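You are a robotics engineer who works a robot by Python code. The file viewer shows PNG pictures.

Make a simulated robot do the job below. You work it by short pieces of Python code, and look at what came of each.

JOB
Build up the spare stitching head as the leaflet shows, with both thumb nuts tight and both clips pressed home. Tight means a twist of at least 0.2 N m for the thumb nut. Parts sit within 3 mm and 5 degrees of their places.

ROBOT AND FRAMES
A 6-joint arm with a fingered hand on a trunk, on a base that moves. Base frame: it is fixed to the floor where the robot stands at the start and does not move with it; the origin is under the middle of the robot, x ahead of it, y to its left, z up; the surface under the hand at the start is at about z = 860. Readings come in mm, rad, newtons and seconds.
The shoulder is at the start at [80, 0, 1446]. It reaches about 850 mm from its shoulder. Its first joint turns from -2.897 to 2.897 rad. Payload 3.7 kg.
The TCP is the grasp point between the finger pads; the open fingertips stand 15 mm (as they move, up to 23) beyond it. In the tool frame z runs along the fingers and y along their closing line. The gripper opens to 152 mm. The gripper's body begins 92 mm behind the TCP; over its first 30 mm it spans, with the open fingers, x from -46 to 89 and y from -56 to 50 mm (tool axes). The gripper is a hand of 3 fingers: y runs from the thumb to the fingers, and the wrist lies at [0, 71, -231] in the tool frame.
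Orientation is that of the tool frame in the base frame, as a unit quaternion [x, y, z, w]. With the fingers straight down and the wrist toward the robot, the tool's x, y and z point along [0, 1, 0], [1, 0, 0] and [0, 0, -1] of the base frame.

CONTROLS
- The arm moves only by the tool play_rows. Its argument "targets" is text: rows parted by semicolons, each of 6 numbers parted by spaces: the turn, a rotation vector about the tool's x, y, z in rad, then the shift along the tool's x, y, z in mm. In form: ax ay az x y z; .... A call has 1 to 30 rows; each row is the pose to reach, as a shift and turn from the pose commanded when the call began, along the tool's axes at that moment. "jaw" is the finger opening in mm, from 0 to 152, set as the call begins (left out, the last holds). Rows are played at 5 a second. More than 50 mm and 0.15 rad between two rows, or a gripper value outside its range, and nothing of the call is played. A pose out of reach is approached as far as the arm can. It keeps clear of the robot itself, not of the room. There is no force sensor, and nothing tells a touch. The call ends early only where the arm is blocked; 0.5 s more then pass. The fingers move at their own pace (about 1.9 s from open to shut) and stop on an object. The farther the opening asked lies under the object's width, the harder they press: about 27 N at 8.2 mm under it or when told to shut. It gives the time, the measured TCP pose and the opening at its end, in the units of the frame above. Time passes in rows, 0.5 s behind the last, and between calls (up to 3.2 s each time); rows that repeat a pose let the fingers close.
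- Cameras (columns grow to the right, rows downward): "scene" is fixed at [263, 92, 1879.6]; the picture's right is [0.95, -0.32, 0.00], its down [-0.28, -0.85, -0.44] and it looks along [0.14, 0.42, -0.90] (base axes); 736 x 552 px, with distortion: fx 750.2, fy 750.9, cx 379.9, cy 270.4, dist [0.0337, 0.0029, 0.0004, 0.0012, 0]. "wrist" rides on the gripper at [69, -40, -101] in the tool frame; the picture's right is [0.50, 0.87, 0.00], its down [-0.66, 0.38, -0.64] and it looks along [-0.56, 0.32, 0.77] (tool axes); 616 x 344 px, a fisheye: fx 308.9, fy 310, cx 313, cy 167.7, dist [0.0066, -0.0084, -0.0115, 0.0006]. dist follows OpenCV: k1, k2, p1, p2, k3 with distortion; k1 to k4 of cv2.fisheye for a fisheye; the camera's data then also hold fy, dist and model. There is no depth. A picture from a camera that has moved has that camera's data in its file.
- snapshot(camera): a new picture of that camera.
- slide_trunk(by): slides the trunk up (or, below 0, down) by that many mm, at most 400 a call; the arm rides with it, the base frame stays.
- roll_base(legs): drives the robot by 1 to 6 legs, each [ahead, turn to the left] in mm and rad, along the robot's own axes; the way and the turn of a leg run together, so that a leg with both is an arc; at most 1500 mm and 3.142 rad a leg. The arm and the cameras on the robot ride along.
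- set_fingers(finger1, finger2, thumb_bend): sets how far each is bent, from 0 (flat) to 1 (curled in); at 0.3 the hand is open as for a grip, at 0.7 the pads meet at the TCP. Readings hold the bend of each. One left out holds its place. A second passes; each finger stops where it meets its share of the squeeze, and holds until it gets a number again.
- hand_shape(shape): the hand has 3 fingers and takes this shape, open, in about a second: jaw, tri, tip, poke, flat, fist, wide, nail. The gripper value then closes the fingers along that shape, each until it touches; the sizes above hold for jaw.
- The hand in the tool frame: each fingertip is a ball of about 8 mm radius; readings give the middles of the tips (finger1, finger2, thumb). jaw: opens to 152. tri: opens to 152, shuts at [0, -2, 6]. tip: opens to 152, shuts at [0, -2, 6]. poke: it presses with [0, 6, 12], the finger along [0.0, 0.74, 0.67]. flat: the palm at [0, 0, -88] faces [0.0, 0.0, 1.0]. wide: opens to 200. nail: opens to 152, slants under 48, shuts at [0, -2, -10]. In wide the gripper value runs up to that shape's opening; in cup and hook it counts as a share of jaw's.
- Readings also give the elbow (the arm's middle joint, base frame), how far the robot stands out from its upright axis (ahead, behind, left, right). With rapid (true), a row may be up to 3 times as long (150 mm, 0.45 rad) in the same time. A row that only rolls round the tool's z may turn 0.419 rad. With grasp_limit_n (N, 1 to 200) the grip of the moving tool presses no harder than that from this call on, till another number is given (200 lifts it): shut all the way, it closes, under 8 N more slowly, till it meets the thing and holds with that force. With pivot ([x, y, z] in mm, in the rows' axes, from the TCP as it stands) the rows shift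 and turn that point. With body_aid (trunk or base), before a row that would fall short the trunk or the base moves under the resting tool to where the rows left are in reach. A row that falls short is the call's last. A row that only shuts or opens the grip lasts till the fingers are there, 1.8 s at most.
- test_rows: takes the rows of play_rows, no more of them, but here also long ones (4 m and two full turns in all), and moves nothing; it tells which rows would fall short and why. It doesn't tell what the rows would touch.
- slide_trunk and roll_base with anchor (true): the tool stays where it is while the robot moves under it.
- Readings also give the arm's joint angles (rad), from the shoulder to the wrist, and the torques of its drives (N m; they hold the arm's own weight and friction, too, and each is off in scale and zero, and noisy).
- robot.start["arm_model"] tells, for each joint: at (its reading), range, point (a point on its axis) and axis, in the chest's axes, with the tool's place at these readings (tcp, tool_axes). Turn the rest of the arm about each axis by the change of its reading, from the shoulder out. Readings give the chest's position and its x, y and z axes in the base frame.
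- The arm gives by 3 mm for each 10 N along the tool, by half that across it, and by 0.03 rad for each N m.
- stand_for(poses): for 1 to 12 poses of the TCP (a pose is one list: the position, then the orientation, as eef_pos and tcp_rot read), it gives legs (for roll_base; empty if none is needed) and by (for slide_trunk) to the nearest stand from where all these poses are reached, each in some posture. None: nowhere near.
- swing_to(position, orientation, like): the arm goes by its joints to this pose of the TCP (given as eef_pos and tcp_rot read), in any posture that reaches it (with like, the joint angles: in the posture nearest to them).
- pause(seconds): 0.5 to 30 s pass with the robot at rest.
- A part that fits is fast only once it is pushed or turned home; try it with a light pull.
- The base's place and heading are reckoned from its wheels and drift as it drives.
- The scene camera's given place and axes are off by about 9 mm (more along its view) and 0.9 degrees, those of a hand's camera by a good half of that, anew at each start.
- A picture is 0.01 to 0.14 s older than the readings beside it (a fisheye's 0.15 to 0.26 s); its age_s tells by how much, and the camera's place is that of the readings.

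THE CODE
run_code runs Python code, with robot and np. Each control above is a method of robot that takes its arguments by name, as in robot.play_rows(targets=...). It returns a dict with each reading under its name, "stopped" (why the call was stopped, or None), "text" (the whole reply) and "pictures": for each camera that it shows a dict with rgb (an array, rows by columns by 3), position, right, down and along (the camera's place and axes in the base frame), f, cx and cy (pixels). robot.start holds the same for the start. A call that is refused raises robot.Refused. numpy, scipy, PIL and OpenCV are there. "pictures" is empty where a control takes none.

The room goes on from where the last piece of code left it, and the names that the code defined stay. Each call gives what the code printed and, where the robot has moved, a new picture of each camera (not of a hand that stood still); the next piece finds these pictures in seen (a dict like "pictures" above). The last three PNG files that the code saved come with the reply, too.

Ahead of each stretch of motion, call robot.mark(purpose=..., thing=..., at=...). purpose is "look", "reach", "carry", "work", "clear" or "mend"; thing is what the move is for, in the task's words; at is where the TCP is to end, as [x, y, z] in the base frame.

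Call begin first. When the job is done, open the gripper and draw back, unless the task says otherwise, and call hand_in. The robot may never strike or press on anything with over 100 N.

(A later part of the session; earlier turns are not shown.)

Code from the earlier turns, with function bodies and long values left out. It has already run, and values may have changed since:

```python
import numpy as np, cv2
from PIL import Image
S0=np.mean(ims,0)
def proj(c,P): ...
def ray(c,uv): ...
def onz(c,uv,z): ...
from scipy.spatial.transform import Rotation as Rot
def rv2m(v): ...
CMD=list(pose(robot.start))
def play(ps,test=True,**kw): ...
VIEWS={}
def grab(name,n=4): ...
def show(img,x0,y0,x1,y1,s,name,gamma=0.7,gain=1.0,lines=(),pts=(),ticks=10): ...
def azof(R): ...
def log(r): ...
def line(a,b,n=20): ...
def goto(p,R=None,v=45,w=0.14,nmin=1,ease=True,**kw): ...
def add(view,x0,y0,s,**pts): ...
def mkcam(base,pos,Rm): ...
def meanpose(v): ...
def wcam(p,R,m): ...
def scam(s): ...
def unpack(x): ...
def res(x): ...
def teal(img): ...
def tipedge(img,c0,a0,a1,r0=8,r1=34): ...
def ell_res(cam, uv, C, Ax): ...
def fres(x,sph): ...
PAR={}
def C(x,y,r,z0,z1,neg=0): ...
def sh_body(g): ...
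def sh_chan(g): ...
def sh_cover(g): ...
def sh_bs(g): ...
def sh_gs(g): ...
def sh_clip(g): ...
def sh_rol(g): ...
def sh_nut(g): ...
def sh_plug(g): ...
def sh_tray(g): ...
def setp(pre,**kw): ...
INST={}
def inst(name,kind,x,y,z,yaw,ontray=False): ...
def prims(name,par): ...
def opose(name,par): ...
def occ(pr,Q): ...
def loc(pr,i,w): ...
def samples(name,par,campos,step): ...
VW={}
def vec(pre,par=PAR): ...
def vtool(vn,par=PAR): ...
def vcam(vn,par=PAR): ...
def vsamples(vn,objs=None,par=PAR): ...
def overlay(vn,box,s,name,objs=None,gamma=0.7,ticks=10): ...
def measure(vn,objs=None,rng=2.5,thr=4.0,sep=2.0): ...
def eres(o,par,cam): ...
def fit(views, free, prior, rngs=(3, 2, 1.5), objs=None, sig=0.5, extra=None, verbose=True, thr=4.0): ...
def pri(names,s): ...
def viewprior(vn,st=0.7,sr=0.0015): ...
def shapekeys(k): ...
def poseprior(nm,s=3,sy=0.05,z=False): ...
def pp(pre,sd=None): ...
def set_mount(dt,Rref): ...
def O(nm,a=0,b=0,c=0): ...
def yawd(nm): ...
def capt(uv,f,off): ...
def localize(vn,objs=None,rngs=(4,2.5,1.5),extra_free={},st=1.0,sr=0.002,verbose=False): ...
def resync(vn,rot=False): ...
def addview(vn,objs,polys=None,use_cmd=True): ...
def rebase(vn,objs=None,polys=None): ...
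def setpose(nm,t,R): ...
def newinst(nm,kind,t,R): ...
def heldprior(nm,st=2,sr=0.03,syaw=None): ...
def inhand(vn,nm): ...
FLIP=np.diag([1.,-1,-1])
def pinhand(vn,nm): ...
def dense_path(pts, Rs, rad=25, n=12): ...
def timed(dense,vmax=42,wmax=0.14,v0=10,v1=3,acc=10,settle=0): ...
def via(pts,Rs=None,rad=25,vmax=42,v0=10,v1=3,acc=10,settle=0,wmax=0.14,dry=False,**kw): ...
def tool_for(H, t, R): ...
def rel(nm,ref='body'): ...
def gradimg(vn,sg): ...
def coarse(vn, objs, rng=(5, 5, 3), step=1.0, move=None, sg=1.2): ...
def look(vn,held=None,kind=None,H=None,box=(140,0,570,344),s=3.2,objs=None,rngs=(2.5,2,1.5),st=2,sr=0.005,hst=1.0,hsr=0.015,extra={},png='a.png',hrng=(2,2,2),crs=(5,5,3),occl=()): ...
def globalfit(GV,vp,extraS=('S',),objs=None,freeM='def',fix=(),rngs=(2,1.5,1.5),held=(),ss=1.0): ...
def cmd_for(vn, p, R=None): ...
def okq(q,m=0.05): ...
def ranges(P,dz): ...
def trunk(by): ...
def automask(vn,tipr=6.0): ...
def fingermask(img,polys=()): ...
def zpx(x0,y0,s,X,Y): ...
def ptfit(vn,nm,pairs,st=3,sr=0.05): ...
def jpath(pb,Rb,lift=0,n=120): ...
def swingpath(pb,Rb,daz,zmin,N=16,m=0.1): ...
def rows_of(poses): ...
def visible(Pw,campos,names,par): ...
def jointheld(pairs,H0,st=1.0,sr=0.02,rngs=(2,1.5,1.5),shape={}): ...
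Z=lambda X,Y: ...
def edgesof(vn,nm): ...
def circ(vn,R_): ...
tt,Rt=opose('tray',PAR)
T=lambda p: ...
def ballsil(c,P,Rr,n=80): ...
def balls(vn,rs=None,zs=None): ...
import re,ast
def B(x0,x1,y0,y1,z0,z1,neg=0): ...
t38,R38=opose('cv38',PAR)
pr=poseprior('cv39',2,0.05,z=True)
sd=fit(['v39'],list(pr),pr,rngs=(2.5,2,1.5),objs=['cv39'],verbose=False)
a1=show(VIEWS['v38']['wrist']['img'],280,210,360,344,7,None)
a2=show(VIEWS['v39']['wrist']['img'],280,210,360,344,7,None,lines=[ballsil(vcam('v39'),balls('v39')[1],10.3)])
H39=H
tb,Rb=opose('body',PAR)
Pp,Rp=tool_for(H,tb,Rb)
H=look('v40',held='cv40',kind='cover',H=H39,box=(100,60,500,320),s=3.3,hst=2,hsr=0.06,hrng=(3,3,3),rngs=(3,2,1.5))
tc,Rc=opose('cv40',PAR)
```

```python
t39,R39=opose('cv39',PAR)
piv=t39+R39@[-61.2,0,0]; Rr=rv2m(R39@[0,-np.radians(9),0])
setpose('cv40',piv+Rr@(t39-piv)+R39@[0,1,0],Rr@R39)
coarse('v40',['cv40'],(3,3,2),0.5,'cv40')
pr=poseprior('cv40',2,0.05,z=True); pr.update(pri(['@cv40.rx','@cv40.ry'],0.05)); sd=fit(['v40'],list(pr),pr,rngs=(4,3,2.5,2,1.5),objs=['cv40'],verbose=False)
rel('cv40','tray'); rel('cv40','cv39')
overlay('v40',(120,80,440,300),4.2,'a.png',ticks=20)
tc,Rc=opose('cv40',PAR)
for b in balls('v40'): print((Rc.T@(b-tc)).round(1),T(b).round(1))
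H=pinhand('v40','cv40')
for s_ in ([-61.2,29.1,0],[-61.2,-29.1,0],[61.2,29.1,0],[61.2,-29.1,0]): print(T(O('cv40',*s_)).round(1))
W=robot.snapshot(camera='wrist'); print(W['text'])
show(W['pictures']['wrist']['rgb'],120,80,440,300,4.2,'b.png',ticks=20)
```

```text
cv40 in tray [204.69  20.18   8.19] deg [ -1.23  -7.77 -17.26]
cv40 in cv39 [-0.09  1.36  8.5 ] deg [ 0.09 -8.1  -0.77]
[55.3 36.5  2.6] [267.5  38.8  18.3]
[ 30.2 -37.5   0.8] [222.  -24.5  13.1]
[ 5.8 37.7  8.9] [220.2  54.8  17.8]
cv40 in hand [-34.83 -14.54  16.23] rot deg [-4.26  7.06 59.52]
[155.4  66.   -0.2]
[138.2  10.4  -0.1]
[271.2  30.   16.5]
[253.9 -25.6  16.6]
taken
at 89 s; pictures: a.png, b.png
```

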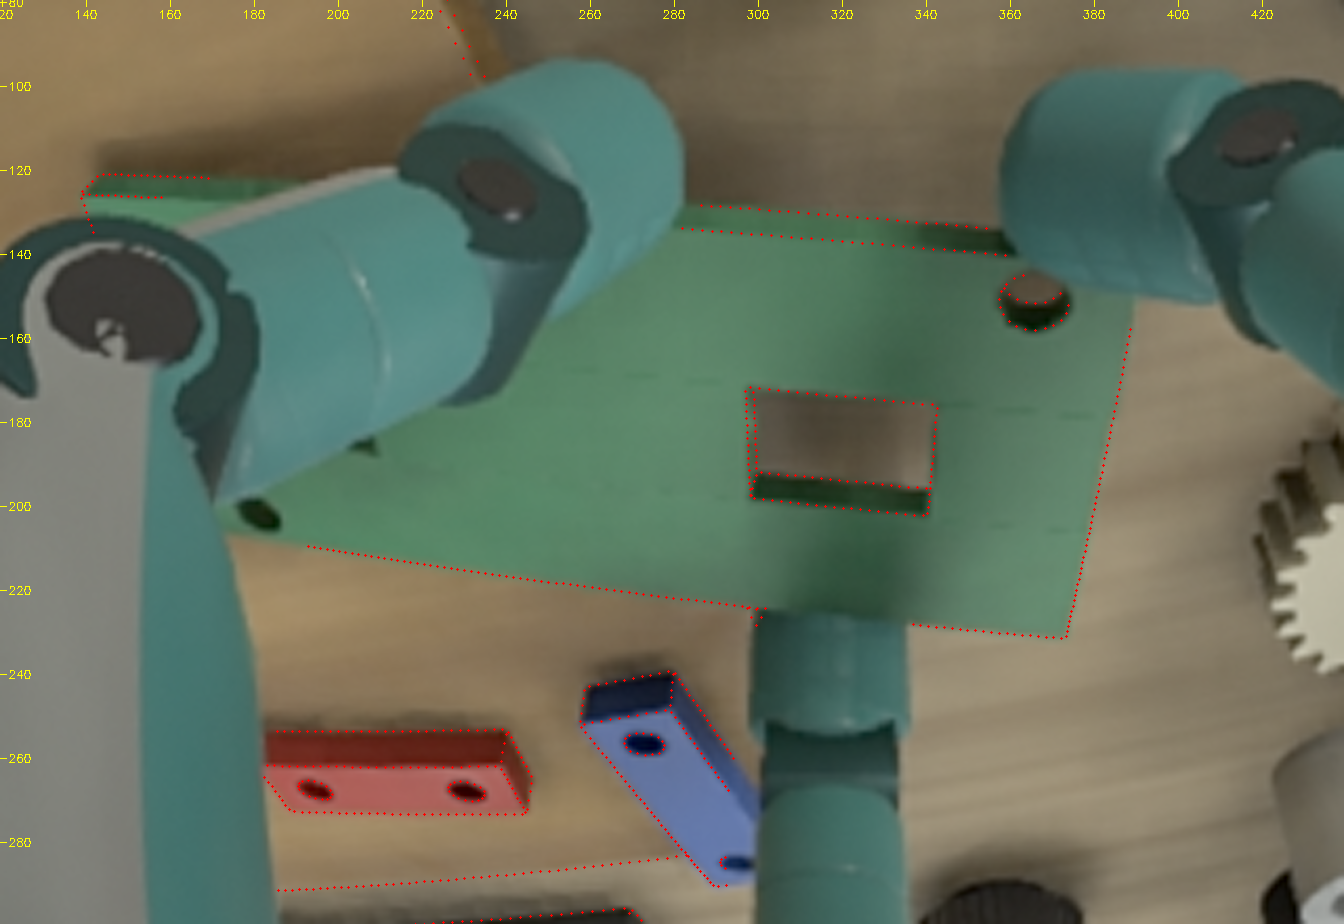

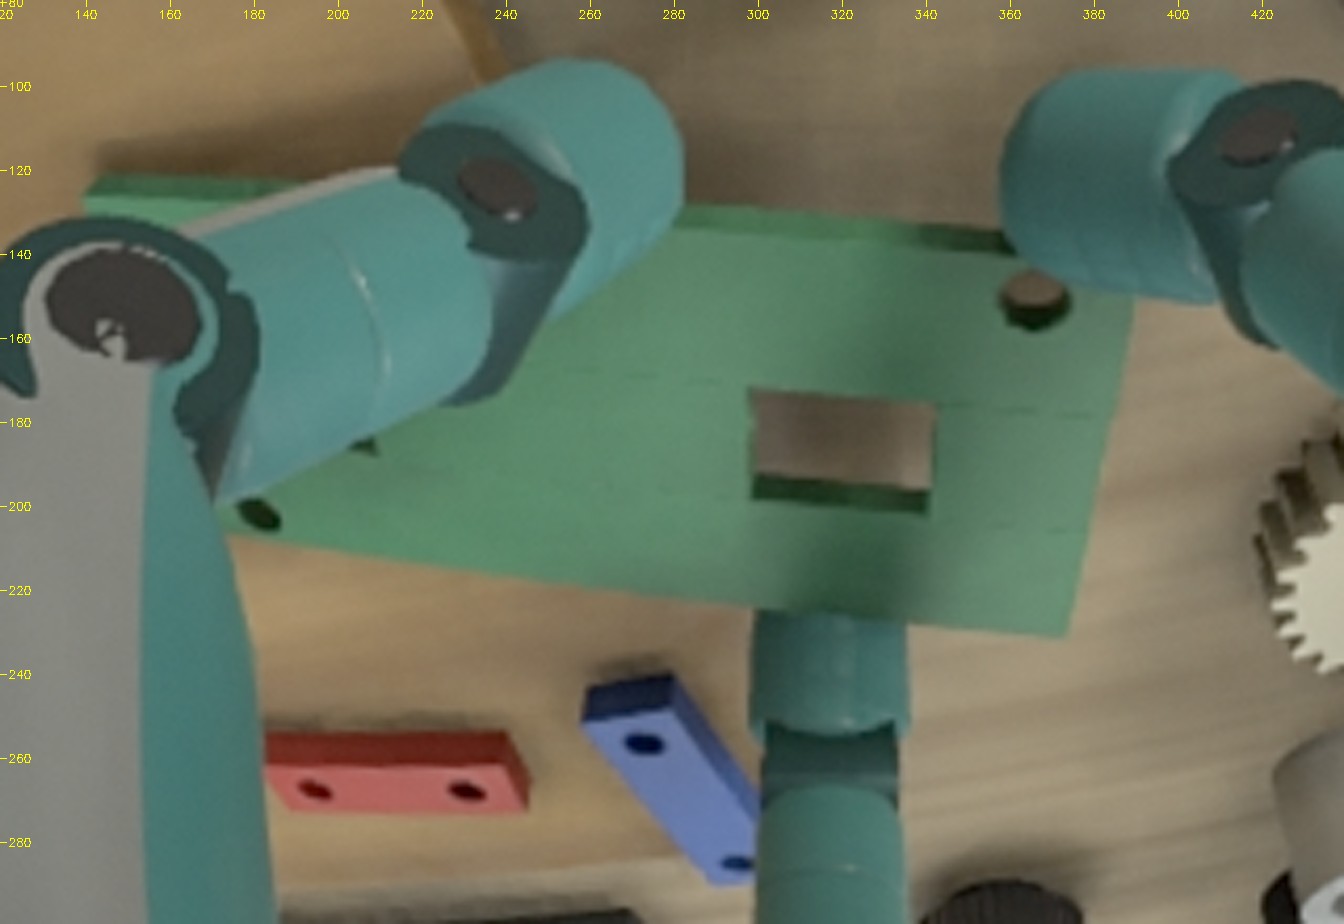

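```python
print(list(INST))
for vn,v in VIEWS.items():
    if 'r' in v:
        r_=v['r']; n=vn[1:]
        s_='%s t=%s z=%s bend %s tipz %s'%(vn,r_['time_s'],r_['eef_pos'][2],r_['bend'],[f[2] for f in r_['fingertips']])
        for nm in INST:
            if re.sub(r'\D','',nm)==n and vn in VW:
                t_,R_=inhand(vn,nm); s_+='\n      %s %s rot %s'%(nm,t_.round(1),np.degrees(Rot.from_matrix(R_@FLIP).as_rotvec()).round(1))
        print(s_)
W2=robot.snapshot(camera='wrist'); print(W2['taken'],W2['pictures']['wrist'].keys())
show(W2['pictures']['wrist']['rgb'],120,80,440,300,4.2,'b.png',ticks=20)
```

```text
['body', 'tray', 'chan', 'cover', 'bs', 'gs', 'red', 'blue', 'rolA', 'rolB', 'nutA', 'nutB', 'plug', 'chan8', 'chan9', 'chanB', 'chan11', 'chan12', 'chan13', 'chan14', 'chan15', 'chanS', 'gs18', 'gs19', 'gs20', 'gs21', 'gs22', 'gsS', 'bs25', 'bs26', 'bs27', 'bs28', 'bsS', 'cv32', 'cv33', 'cv34', 'cv35', 'cv36', 'cv37', 'cv38', 'cv39', 'cv40']
v0 t=4.8 z=1012.1 bend [0.38, 0.38, 0.4] tipz [6.2, 6.0, 5.7]
v1 t=8.6 z=1009.1 bend [0.38, 0.38, 0.4] tipz [6.2, 6.0, 5.7]
v2 t=9.9 z=976.5 bend [0.38, 0.38, 0.4] tipz [6.2, 6.0, 5.7]
v3 t=11.3 z=946.3 bend [0.38, 0.38, 0.4] tipz [6.2, 6.0, 5.7]
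v4 t=12.6 z=946.3 bend [0.63, 0.63, 0.43] tipz [8.1, 8.5, 6.1]
v5 t=13.9 z=911.1 bend [0.68, 0.68, 0.43] tipz [6.3, 6.6, 6.1]
v6 t=15.2 z=886.1 bend [0.68, 0.68, 0.43] tipz [6.3, 6.6, 6.1]
v7 t=16.4 z=886.3 bend [0.68, 0.68, 0.55] tipz [6.4, 5.8, 8.6]
v8 t=17.5 z=922.2 bend [0.68, 0.68, 0.56] tipz [6.4, 6.2, 9.2]
      chan8 [  0.1 -18.1  18.1] rot [-0.3 -0.9  0.2]
v9 t=20.6 z=924.2 bend [0.69, 0.69, 0.6] tipz [5.7, 6.2, 6.0]
      chan9 [ -1.5 -20.2  21. ] rot [ 0.6 -2.9  0.4]
v10 t=23.4 z=897.7 bend [0.69, 0.69, 0.45] tipz [5.7, 6.2, 6.1]
v11 t=25.6 z=885.5 bend [0.68, 0.68, 0.56] tipz [8.5, 7.1, 8.6]
      chan11 [  0.7 -18.3  15.8] rot [-2.8 -0.   0.2]
v12 t=27.9 z=917.7 bend [0.69, 0.68, 0.57] tipz [6.0, 7.1, 10.8]
      chan12 [  1.2 -18.   16.5] rot [-3.3  2.7 -0.1]
v13 t=29.3 z=905.5 bend [0.7, 0.68, 0.57] tipz [5.1, 7.1, 10.8]
      chan13 [  2.  -18.2  16. ] rot [-3.3  9.1 -0.2]
v14 t=30.6 z=905.8 bend [0.69, 0.69, 0.57] tipz [6.8, 5.7, 10.8]
      chan14 [  1.5 -18.3  16.7] rot [-2.9  4.6 -0.2]
v15 t=31.9 z=906.8 bend [0.7, 0.68, 0.49] tipz [5.6, 5.9, 8.9]
      chan15 [  1.8 -18.5  23.6] rot [-2.9  5.7 -0.4]
v16 t=33.0 z=939.1 bend [0.69, 0.69, 0.49] tipz [5.9, 6.1, 6.8]
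v17 t=36.6 z=916.7 bend [0.61, 0.61, 0.61] tipz [5.6, 5.9, 6.0]
v18 t=39.4 z=893.0 bend [0.66, 0.69, 0.67] tipz [6.0, 3.3, 4.4]
      gs18 [ 1.8  4.5 22.3] rot [-2.  -5.5 99.3]
v19 t=40.9 z=972.9 bend [0.66, 0.69, 0.67] tipz [4.7, 3.8, 3.0]
      gs19 [ 1.2  4.  22.3] rot [-1.9 -3.7 96.8]
v20 t=47.4 z=944.2 bend [0.67, 0.68, 0.67] tipz [4.8, 4.6, 3.4]
      gs20 [ 0.4  5.2 23.3] rot [-0.   0.2 94.3]
v21 t=48.9 z=922.8 bend [0.67, 0.68, 0.67] tipz [4.8, 4.6, 3.4]
      gs21 [ 0.5  5.2 23.3] rot [-0.   0.2 94.4]
v22 t=50.6 z=913.1 bend [0.67, 0.68, 0.67] tipz [4.8, 4.6, 3.4]
      gs22 [ 1.   4.9 23. ] rot [ 0.9  0.6 93.3]
v23 t=53.6 z=946.4 bend [0.67, 0.64, 0.64] tipz [5.3, 6.4, 6.2]
v24 t=55.7 z=913.4 bend [0.61, 0.61, 0.61] tipz [5.9, 6.2, 5.8]
v25 t=58.1 z=891.8 bend [0.67, 0.65, 0.68] tipz [6.1, 5.2, 6.2]
      bs25 [-1.7  8.8 22.7] rot [-1.7 -1.5 90.1]
v26 t=61.4 z=926.2 bend [0.68, 0.66, 0.67] tipz [6.1, 6.4, 4.7]
      bs26 [-1.6 11.2 21.2] rot [-1.9  1.7 90.3]
v27 t=62.5 z=919.3 bend [0.68, 0.66, 0.67] tipz [6.1, 6.4, 4.7]
      bs27 [-1.6 11.2 21.2] rot [-2.1  1.9 90. ]
v28 t=64.0 z=911.8 bend [0.68, 0.66, 0.67] tipz [6.1, 6.4, 4.7]
      bs28 [-1.8 11.5 21.4] rot [-2.7  2.3 90.2]
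v29 t=66.4 z=946.4 bend [0.61, 0.61, 0.61] tipz [6.3, 6.7, 6.2]
v30 t=68.8 z=907.6 bend [0.47, 0.47, 0.47] tipz [5.6, 6.2, 6.3]
v31 t=70.1 z=885.8 bend [0.47, 0.47, 0.47] tipz [5.6, 6.2, 6.3]
v32 t=71.0 z=885.9 bend [0.47, 0.49, 0.47] tipz [5.6, 5.7, 6.3]
      cv32 [-10.6   6.9  15.5] rot [-0.1  0.3 59.6]
v33 t=72.5 z=894.4 bend [0.47, 0.5, 0.47] tipz [6.7, 6.5, 6.3]
      cv33 [-10.5   6.7  23.2] rot [ 0.2  0.3 59.8]
v34 t=75.2 z=886.6 bend [0.55, 0.52, 0.54] tipz [5.5, 5.5, 5.1]
      cv34 [-12.2   7.5  17.4] rot [ 0.1  0.4 60.6]
v35 t=76.7 z=888.4 bend [0.53, 0.52, 0.53] tipz [5.8, 5.5, 6.1]
      cv35 [-13.6   4.4  19.2] rot [ 0.2  0.7 60.7]
v36 t=79.5 z=888.3 bend [0.53, 0.52, 0.53] tipz [6.3, 6.0, 5.8]
      cv36 [-15.1  -0.6  18.6] rot [ 0.1  0.7 60.8]
v37 t=83.1 z=895.6 bend [0.59, 0.41, 0.6] tipz [6.6, 6.1, 6.3]
      cv37 [-36.8 -13.5  26.7] rot [-0.1  0.  60.9]
v38 t=85.3 z=876.8 bend [0.6, 0.37, 0.6] tipz [6.6, 5.4, 6.3]
      cv38 [-39.  -11.8   7.1] rot [-0.2 -0.5 60.3]
v39 t=87.3 z=878.9 bend [0.6, 0.43, 0.6] tipz [6.6, 10.9, 6.0]
      cv39 [-35.3 -14.5  10. ] rot [ 0.3 -0.1 58.9]
v40 t=88.6 z=895.0 bend [0.61, 0.43, 0.61] tipz [6.5, 11.5, 7.0]
      cv40 [-34.8 -14.5  16.2] rot [-4.3  7.1 59.5]
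 dict_keys(['position', 'right', 'down', 'along', 'f', 'cx', 'cy', 'fy', 'dist', 'model', 'age_s', 'rgb'])
at 89 s; pictures: b.png
```

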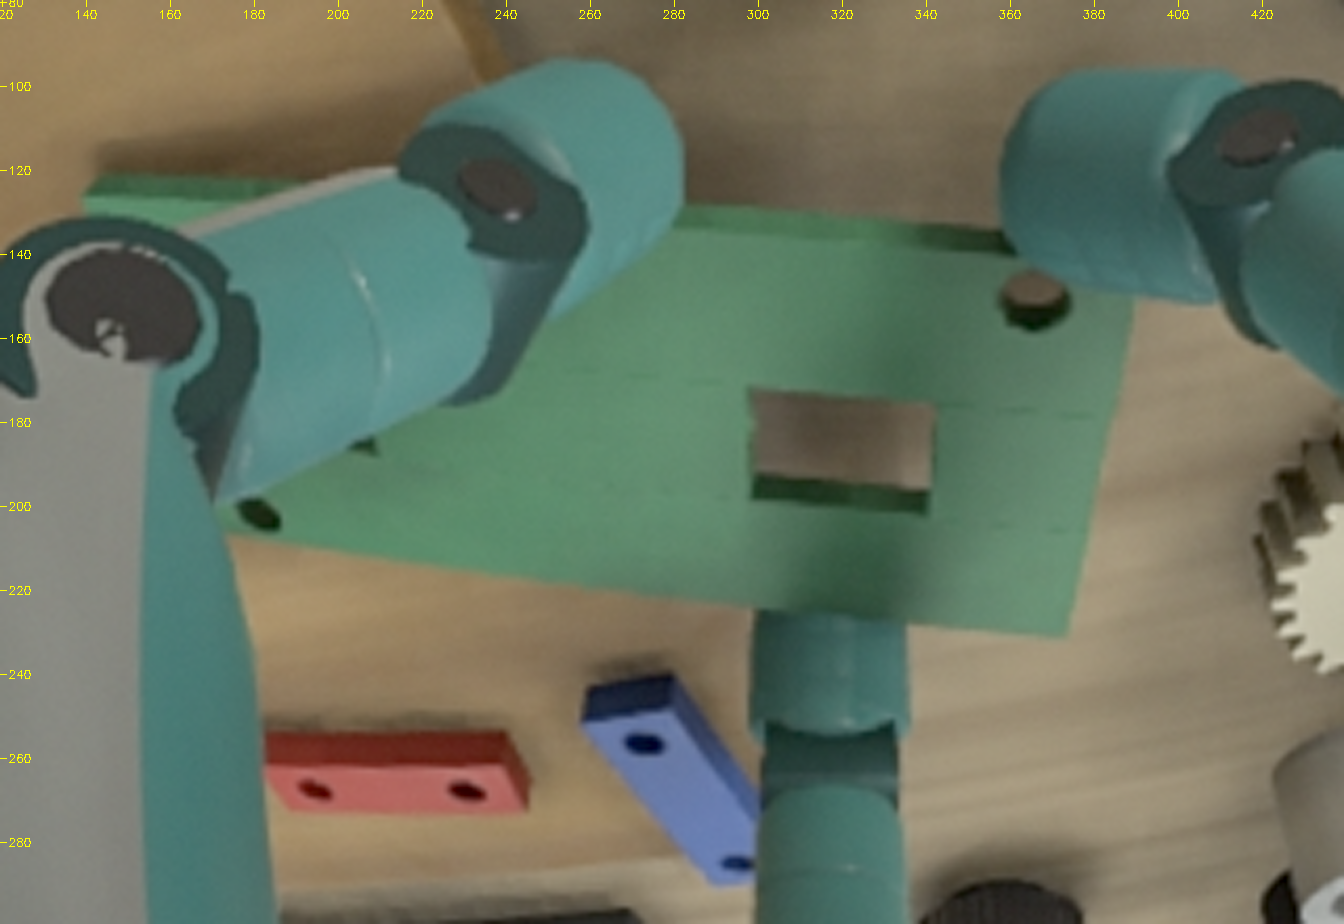

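```python
grab('v41',8)
H40=inhand('v40','cv40')
H=look('v41',held='cv41',kind='cover',H=H40,png=None,hst=2,hsr=0.06,hrng=(2,2,2),rngs=(3,2,1.5))
rel('cv41','tray'); rel('cv41','cv40')
tc,Rc=opose('cv41',PAR)
for b in balls('v41'): print((Rc.T@(b-tc)).round(1),T(b).round(1))
print({k:round(v,2) for k,v in PAR.items() if k.startswith('chan.')})
a=VIEWS['v40']['wrist']['img'].mean(2); b=VIEWS['v41']['wrist']['img'].mean(2); c_=VIEWS['v39']['wrist']['img'].mean(2)
a1=show(np.stack([a,b,b],2),80,70,560,344,2.7,None,ticks=20); a2=show(np.stack([c_,b,b],2),80,70,560,344,2.7,None,ticks=20)
Image.fromarray(np.vstack([a1,a2])).save('a.png')
print(VIEWS['v40']['wrist']['age_s'],VIEWS['v41']['wrist']['age_s'])
```

```text
v41 tcp [602.69 287.87 892.94] az -114.60 seen-cmd [ 2.2115 -0.7992 -1.0726  0.0009 -0.0022  0.0026] coarse [ 1. -1. -1.]
cv41 in hand [-34.84 -14.54  16.24] rot deg [-4.27  7.06 59.52]
cv41 in tray [204.69  20.17   8.18] deg [ -1.24  -7.78 -17.25]
cv41 in cv40 [ 0.   -0.01 -0.01] deg [-0.01 -0.01  0.01]
[55.3 36.5  2.6] [267.5  38.8  18.3]
[ 30.2 -37.5   0.8] [222.  -24.5  13.1]
[ 5.8 37.7  8.9] [220.2  54.8  17.8]
{'chan.l': np.float64(61.99), 'chan.w': np.float64(17.51), 'chan.h': np.float64(12.69), 'chan.gl': np.float64(54.45), 'chan.gw': np.float64(8.62), 'chan.f': np.float64(4.57), 'chan.ha': np.float64(30.19), 'chan.hr': np.float64(3.75)}
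0.196 0.196
at 89 s; pictures: a.png
```

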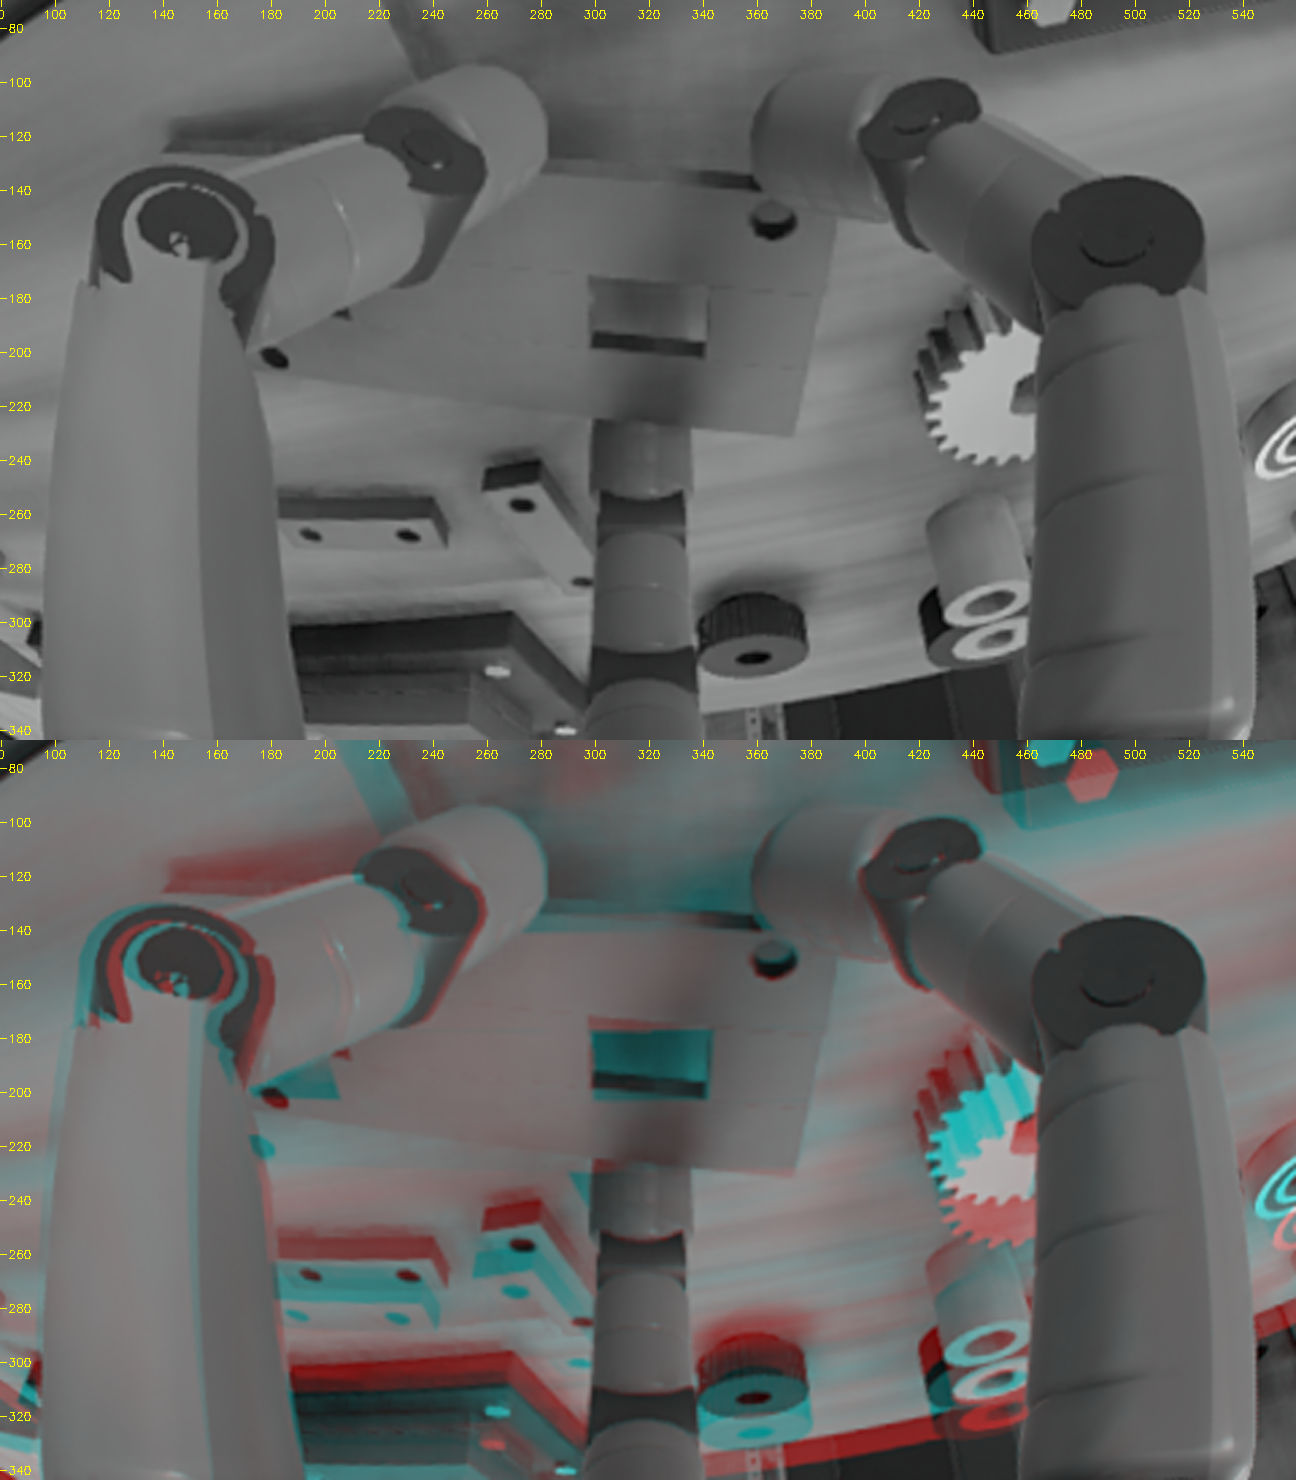

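```python
a1=show(VIEWS['v37']['wrist']['img'],400,160,490,260,7,None); a2=show(VIEWS['v38']['wrist']['img'],410,180,500,280,7,None)
Image.fromarray(np.hstack([a1,a2])).save('a.png')
show(S0['img'] if isinstance(S0,dict) else S0,440,370,736,552,4.5,'b.png',ticks=20)
show(VIEWS['v40']['wrist']['img'],320,0,616,344,3,'c.png',ticks=20)
print({k:round(v,2) for k,v in PAR.items() if k.startswith('body.')})
```

```text
{'body.aL': np.float64(-105.19), 'body.aR': np.float64(136.22), 'body.hw': np.float64(29.01), 'body.h': np.float64(22.27), 'body.pl': np.float64(63.0), 'body.pw': np.float64(18.36), 'body.pd': np.float64(14.09), 'body.nh': np.float64(18.79), 'body.ha': np.float64(-87.3), 'body.hr': np.float64(6.29), 'body.lb': np.float64(20.92), 'body.pr': 2.7, 'body.lh': 19.6, 'body.sa': np.float64(51.19), 'body.sb': np.float64(23.77), 'body.sr': 2.8, 'body.sh': 16.3, 'body.r1': np.float64(87.65), 'body.r2': np.float64(118.01), 'body.rh': 20.3, 'body.ga': np.float64(30.53), 'body.gr': 2.5, 'body.gh': np.float64(-9.71), 'body.bL': np.float64(-127.97), 'body.bR': np.float64(157.76), 'body.bw': np.float64(44.66), 'body.bh': np.float64(15.06)}
at 89 s; pictures: a.png, b.png, c.png
```

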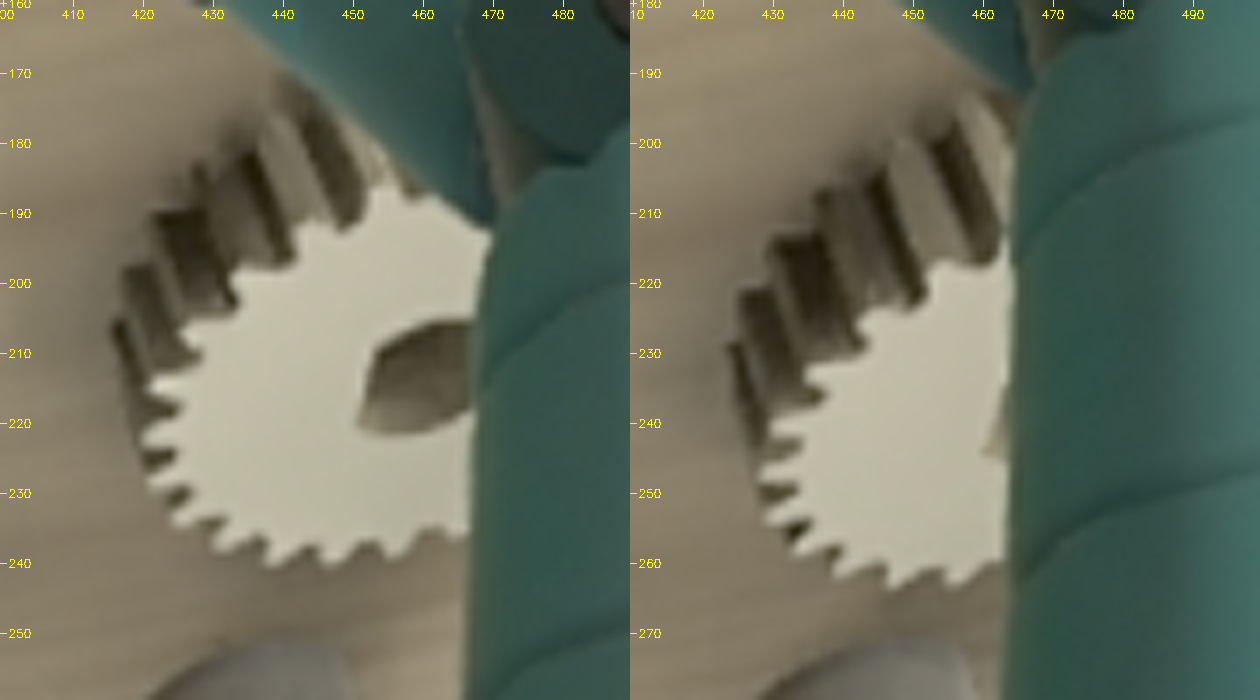

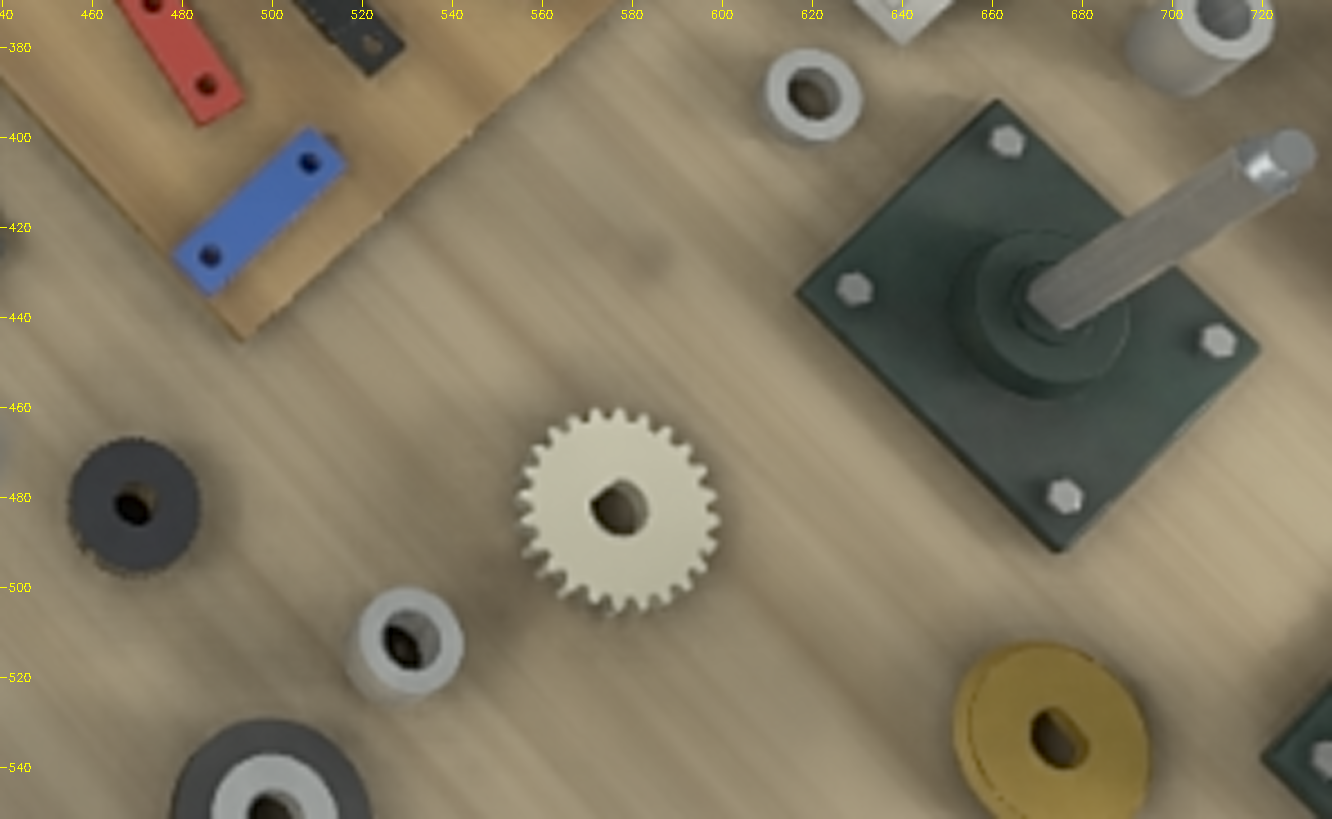

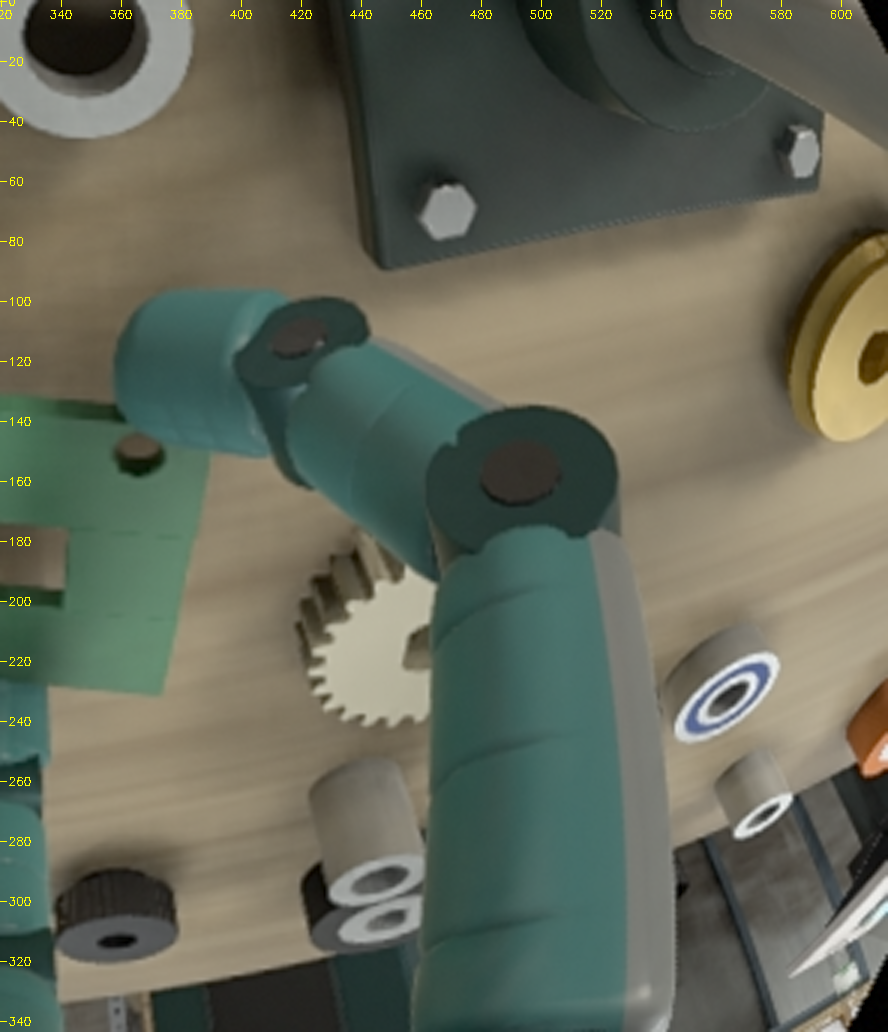

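```python
from scipy.optimize import least_squares
# tooth tips on the top face, and at the foot
top37=np.array([[420.5,214.5],[419.6,222],[420.5,228.5],[424.3,234],[430,238],[438,240.2],[446.5,240.2],[455,239],[425,206.5],[433,198.5],[443,192],[454,186.3]])
top38=np.array([[429.2,240],[428,247],[428.7,253.5],[432.5,258.5],[438.7,262],[446.5,263.3],[455,263],[434.5,232.5],[443,224.5],[453,217.5]])
foot37=np.array([[415.7,205.5],[417.3,198],[421.5,190.5],[428,183]]); foot38=np.array([[424,229],[425.2,221.5],[429.5,214],[437,206.5]])
ths=np.radians(np.arange(0,360,15)); Sp=np.array([577.3,482.6])+np.stack([22.6*np.cos(ths),22.6*np.sin(ths)],1)
def gres(x):
    cx,cy,r_,zt,zb=x; o=[]
    for vn,uv,z_ in (('v37',top37,zt),('v38',top38,zt),('v37',foot37,zb),('v38',foot38,zb),('S',Sp,zt)):
        P=onz(vcam(vn),uv,z_); o+=list(np.hypot(P[:,0]-cx,P[:,1]-cy)-r_)
    return o
s_=least_squares(gres,[553,190,27,873,859]); print(s_.x.round(1),np.std(s_.fun).round(2)); G=s_.x; print(T([G[0],G[1],G[3]]).round(1))
def tri(obs):
    A=np.zeros((3,3));b=np.zeros(3)
    for vn,uv in obs:
        c=vcam(vn); d=ray(c,np.array([uv],float))[0]; d/=np.linalg.norm(d); M=np.eye(3)-np.outer(d,d); A+=M; b+=M@c['position']
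    return np.linalg.solve(A,b)
print('spindle base corner',T(tri([('S',(617,434.5)),('v40',(448,89))])).round(1))
print('bushing',T(tri([('S',(620.5,390.7)),('v40',(347,10)),('v38',(351.5,25))])).round(1))
print('tall bushing',T(tri([('S',(531,512)),('v40',(445,293))])).round(1))
print('knob',T(tri([('S',(469.5,481.5)),('v40',(358.5,313))])).round(1))
print('shaft top',T(onz(vcam('S'),np.array([[727,403.]]),1030)[0]).round(0),T(onz(vcam('S'),np.array([[675,436.]]),900)[0]).round(0))
```

```text
[551.6 187.8  28.7 872.2 859.2] 0.89
[312.3 -53.4   3.7]
spindle base corner [304.7  35.3  -3.2]
bushing [266.9  83.   -0.2]
tall bushing [ 298.2 -129.2   20.5]
knob [ 221.1 -159.9    9.6]
shaft top [356.  94. 162.] [353.  77.  32.]
at 89 s; pictures: none, as the robot has not moved
```

```python
def trayR(yaw,pitch): return Rt@rv2m([0,0,np.radians(yaw)])@rv2m([0,-np.radians(pitch),0])
H=inhand('v41','cv41'); p41,R41=vtool('v41'); t41,Rc41=opose('cv41',PAR)
ps_=-22; u=np.array([np.cos(np.radians(ps_)),np.sin(np.radians(ps_)),0]); w=np.array([-u[1],u[0],0])
Gc=T([G[0],G[1],0]); Gc[2]=0
Lend=Gc-u*(68.9+61.2)+w*6; Lend[2]=-0.2
print('left end',Lend.round(1),'corners',(Lend+29.15*w).round(1),(Lend-29.15*w).round(1))
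def cvpose(pitch):
    R_=trayR(ps_,pitch); return tt+Rt@Lend+R_@[61.2,0,0],R_
def relcmd(t,R,H=H,p0=p41,R0=R41,c0=(CMD[0].copy(),CMD[1].copy())):
    p_,R_=tool_for(H,t,R); return c0[0]+(p_-p0),(R_@R0.T)@c0[1]
w1=relcmd(*cvpose(7.9)); w2=relcmd(*cvpose(2.3))
print(w1[0].round(1),w2[0].round(1),azof(w2[1]))
ps=via([w1[0],w2[0]],[w1[1],w2[1]],rad=4,vmax=13,v0=4,v1=2,acc=4,dry=True)
print(len(ps),robot.test_rows(targets=rows_of(ps))['text'])
```

```text
left end [193.9   0.9  -0.2] corners [204.9  28.   -0.2] [183.  -26.1  -0.2]
[577.3 228.4 894.1] [577.4 226.4 885.1] -119.4640988200461
9 every row is in reach
fingertips at the last pose, as now bent (base frame): [[592.0, 205.0, 878.0], [520.0, 227.0, 874.0], [591.0, 251.0, 881.0]]
at 89 s; pictures: scene, wrist
```

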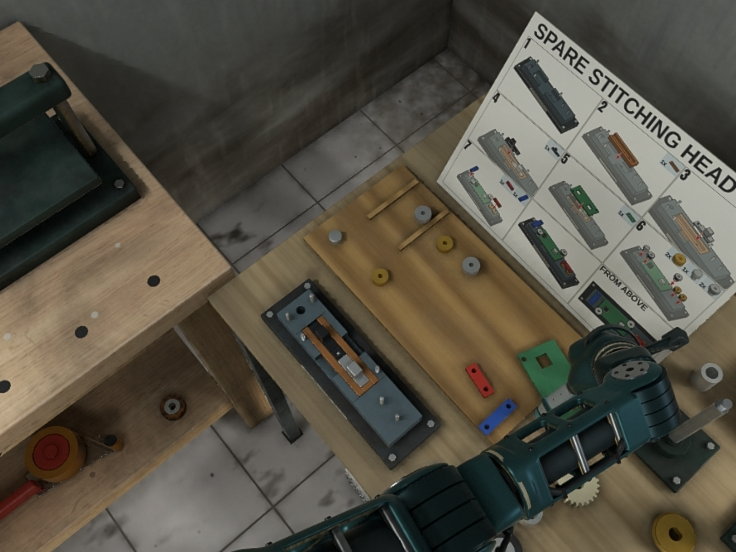

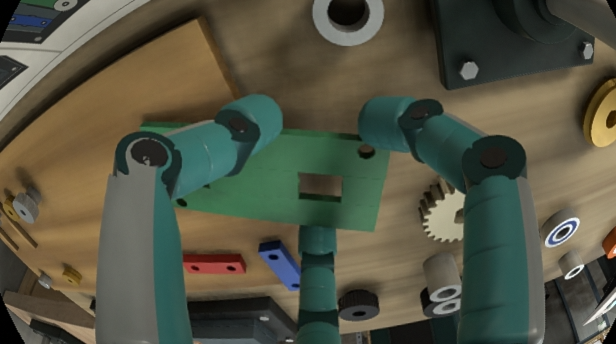

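```python
Lend=Lend-3*u
w1=relcmd(*cvpose(7.9)); w2=relcmd(*cvpose(2.3))
robot.mark(purpose='mend',thing='cover',at=list(w2[0].round(0)))
r=via([w1[0],w2[0]],[w1[1],w2[1]],rad=4,vmax=13,v0=4,v1=2,acc=4,settle=1)
grab('v42')
H42=look('v42',held='cv42',kind='cover',H=H,box=(100,60,500,320),s=3.3,hst=2,hsr=0.06,hrng=(3,3,3),rngs=(3,2,1.5))
rel('cv42','tray')
tc,Rc=opose('cv42',PAR)
for b in balls('v42'): print((Rc.T@(b-tc)).round(1),T(b).round(1))
for s_ in ([-61.2,29.1,0],[-61.2,-29.1,0],[43,-6,0]): print(T(O('cv42',*s_)).round(1))
print('gear in cover',(Rc.T@(np.array([G[0],G[1],G[3]])-tc)).round(1))
```

```text
t 91.0 stop None cam-tcp [577.53 231.81 886.36] az -119.58 err [0.23 2.37 1.24] rot [ 0.0002 -0.0039 -0.0021] read [578.1, 229.7, 887.5] 
 gap 31.8 bend [0.6, 0.5, 0.59] tips [[22.1, 12.9, 6.5], [-36.2, 21.6, 16.0], [-0.4, -27.2, 5.7]] 
 q [0.785, 0.468, 0.0, 1.052, 0.723, -1.157, 2.0] tq [-0.31, 13.79, -0.44, 2.55, 0.23, 0.4, -0.24] chest z 1447.6
v42 tcp [579.46 227.37 885.58] az -119.64 seen-cmd [ 2.1564 -2.0713  0.4576  0.0005 -0.0038 -0.0033] coarse [ 2. -1.  0.]
cv42 in hand [-35.64 -12.41  12.63] rot deg [-4.6   7.57 59.24]
cv42 in tray [249.93 -23.48   7.19] deg [ -0.51  -2.87 -22.05]
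[53.5 38.  -1.3] [313.8  -8.4   8.6]
[ 27.6 -20.1  -7.3] [268.2 -52.6   1.3]
[ 4.5 39.3  6.8] [268.6  11.4  14.2]
[204.2  26.4   4.1]
[182.4 -27.5   4.1]
[287.5 -45.2   9.4]
gear in cover [68.8 -4.3 -6.9]
at 91 s; pictures: scene, wrist, a.png
```

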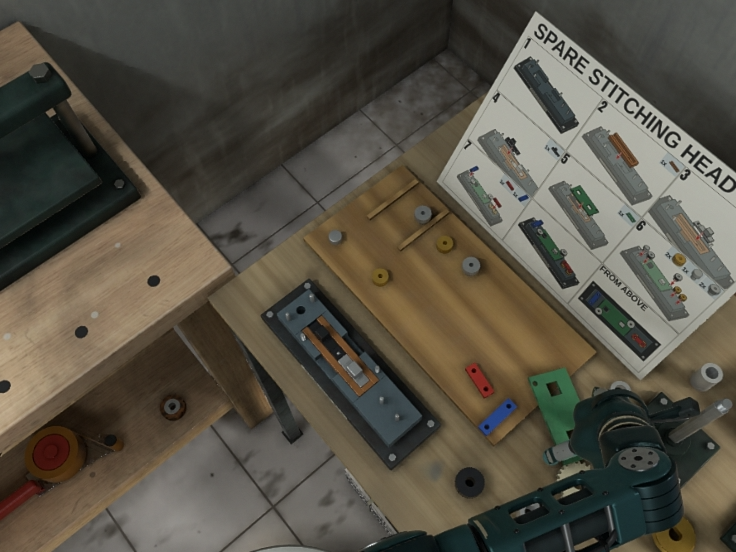

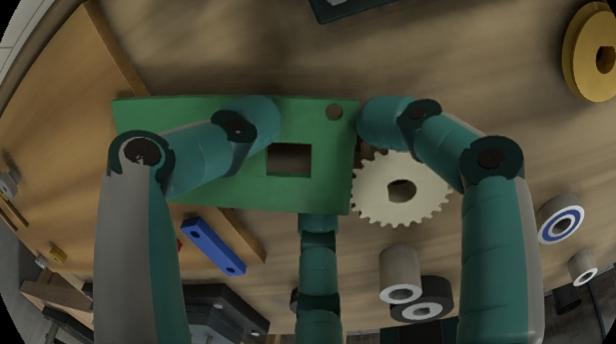

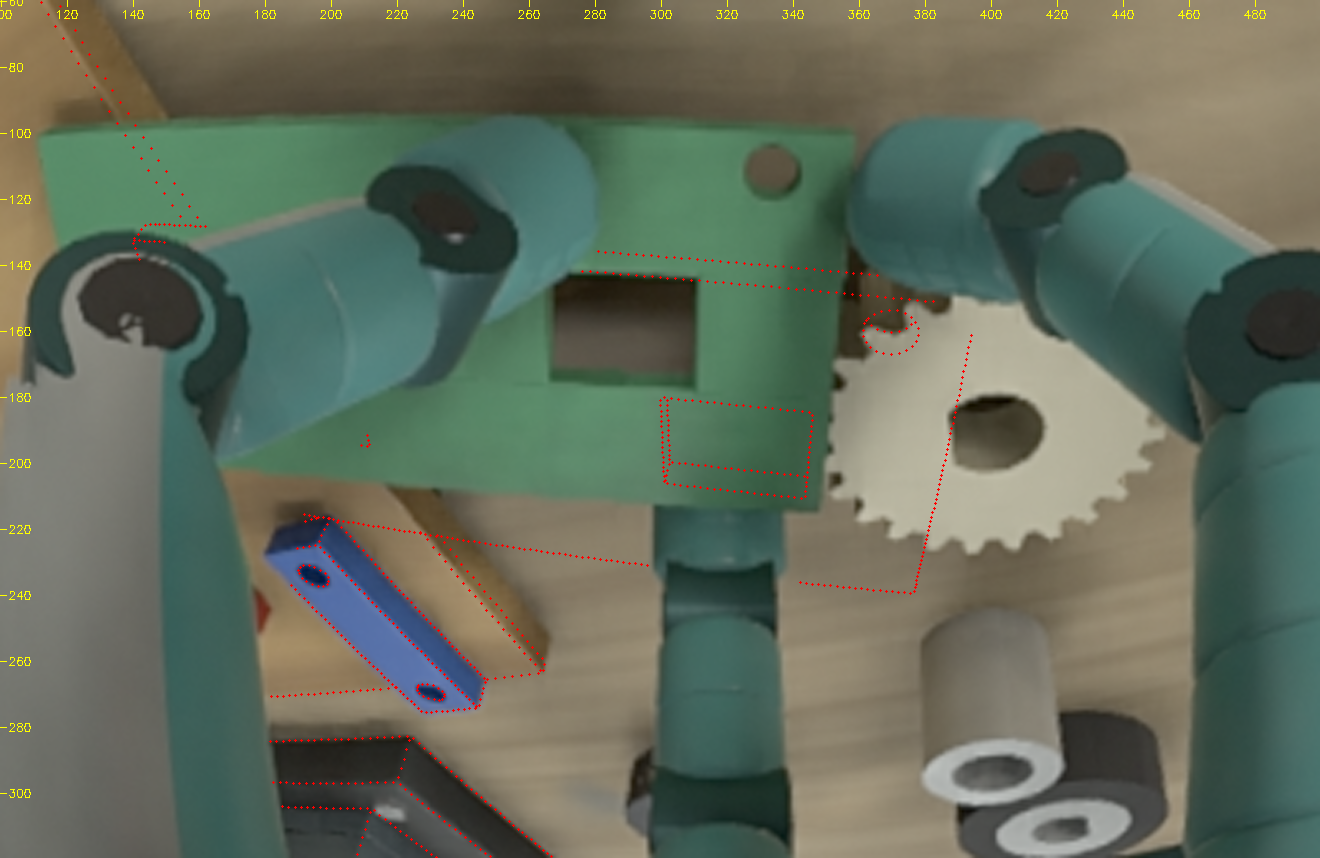

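```python
a1=show(VIEWS['v42']['scene']['img'],490,340,640,500,8,'b.png',ticks=10)
obs=[('v42',[-61.2,29.15,4.5],(111.5,101)),('v42',[61.2,29.15,4.5],(358.5,99.5)),('v42',[61.2,-29.15,4.5],(347.5,214.5)),('v42',[50.9,23.75,4.5],(333.7,111.7)),
     ('v42',[20.7,8.7,4.5],(267,142.5)),('v42',[41.9,8.7,4.5],(311,143.7)),('v42',[20.7,-8.7,4.5],(266.3,175)),('v42',[41.9,-8.7,4.5],(310,177))]
def posefit(obs,t0,R0):
    def f(x):
        R_=rv2m(x[3:])@R0; return np.concatenate([proj(vcam(vn),t0+x[:3]+R_@np.array(P))-uv for vn,P,uv in obs])
    s=least_squares(f,np.zeros(6),x_scale=[1,1,1,.01,.01,.01]); print('rms',np.std(s.fun).round(2)); return t0+s.x[:3],rv2m(s.x[3:])@R0
t_,R_=posefit(obs,*opose('cv42',PAR)); setpose('cv42',t_,R_); rel('cv42','tray')
pr=poseprior('cv42',2,0.05,z=True); pr.update(pri(['@cv42.rx','@cv42.ry'],0.05)); sd=fit(['v42'],list(pr),pr,rngs=(2.5,2,1.5),objs=['cv42'],verbose=False)
rel('cv42','tray'); overlay('v42',(100,60,500,320),3.3,'a.png',ticks=20)
tc,Rc=opose('cv42',PAR)
for b in balls('v42'): print((Rc.T@(b-tc)).round(1),T(b).round(1))
for s_ in ([-61.2,29.1,0],[-61.2,-29.1,0],[61.2,29.1,0],[61.2,-29.1,0]): print(T(O('cv42',*s_)).round(1))
print('gear in cover',(Rc.T@(np.array([G[0],G[1],G[3]])-tc)).round(1))
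```

```text
rms 0.7
cv42 in tray [239.51  -3.73   3.57] deg [-13.76   6.77 -23.06]
cv42 in tray [240.16  -2.51   4.61] deg [-11.12   3.89 -22.58]
[70.  21.5 10.5] [313.8  -8.4   8.6]
[ 45.4 -34.1  -9.1] [268.2 -52.6   1.3]
[20.5 21.3 14.8] [268.6  11.4  14.2]
[194.7  47.6   0.5]
[172.9  -5.1  12.2]
[307.5   0.1  -3. ]
[285.6 -52.6   8.7]
gear in cover [ 86.2 -18.8  -2.3]
at 91 s; pictures: b.png, a.png
```

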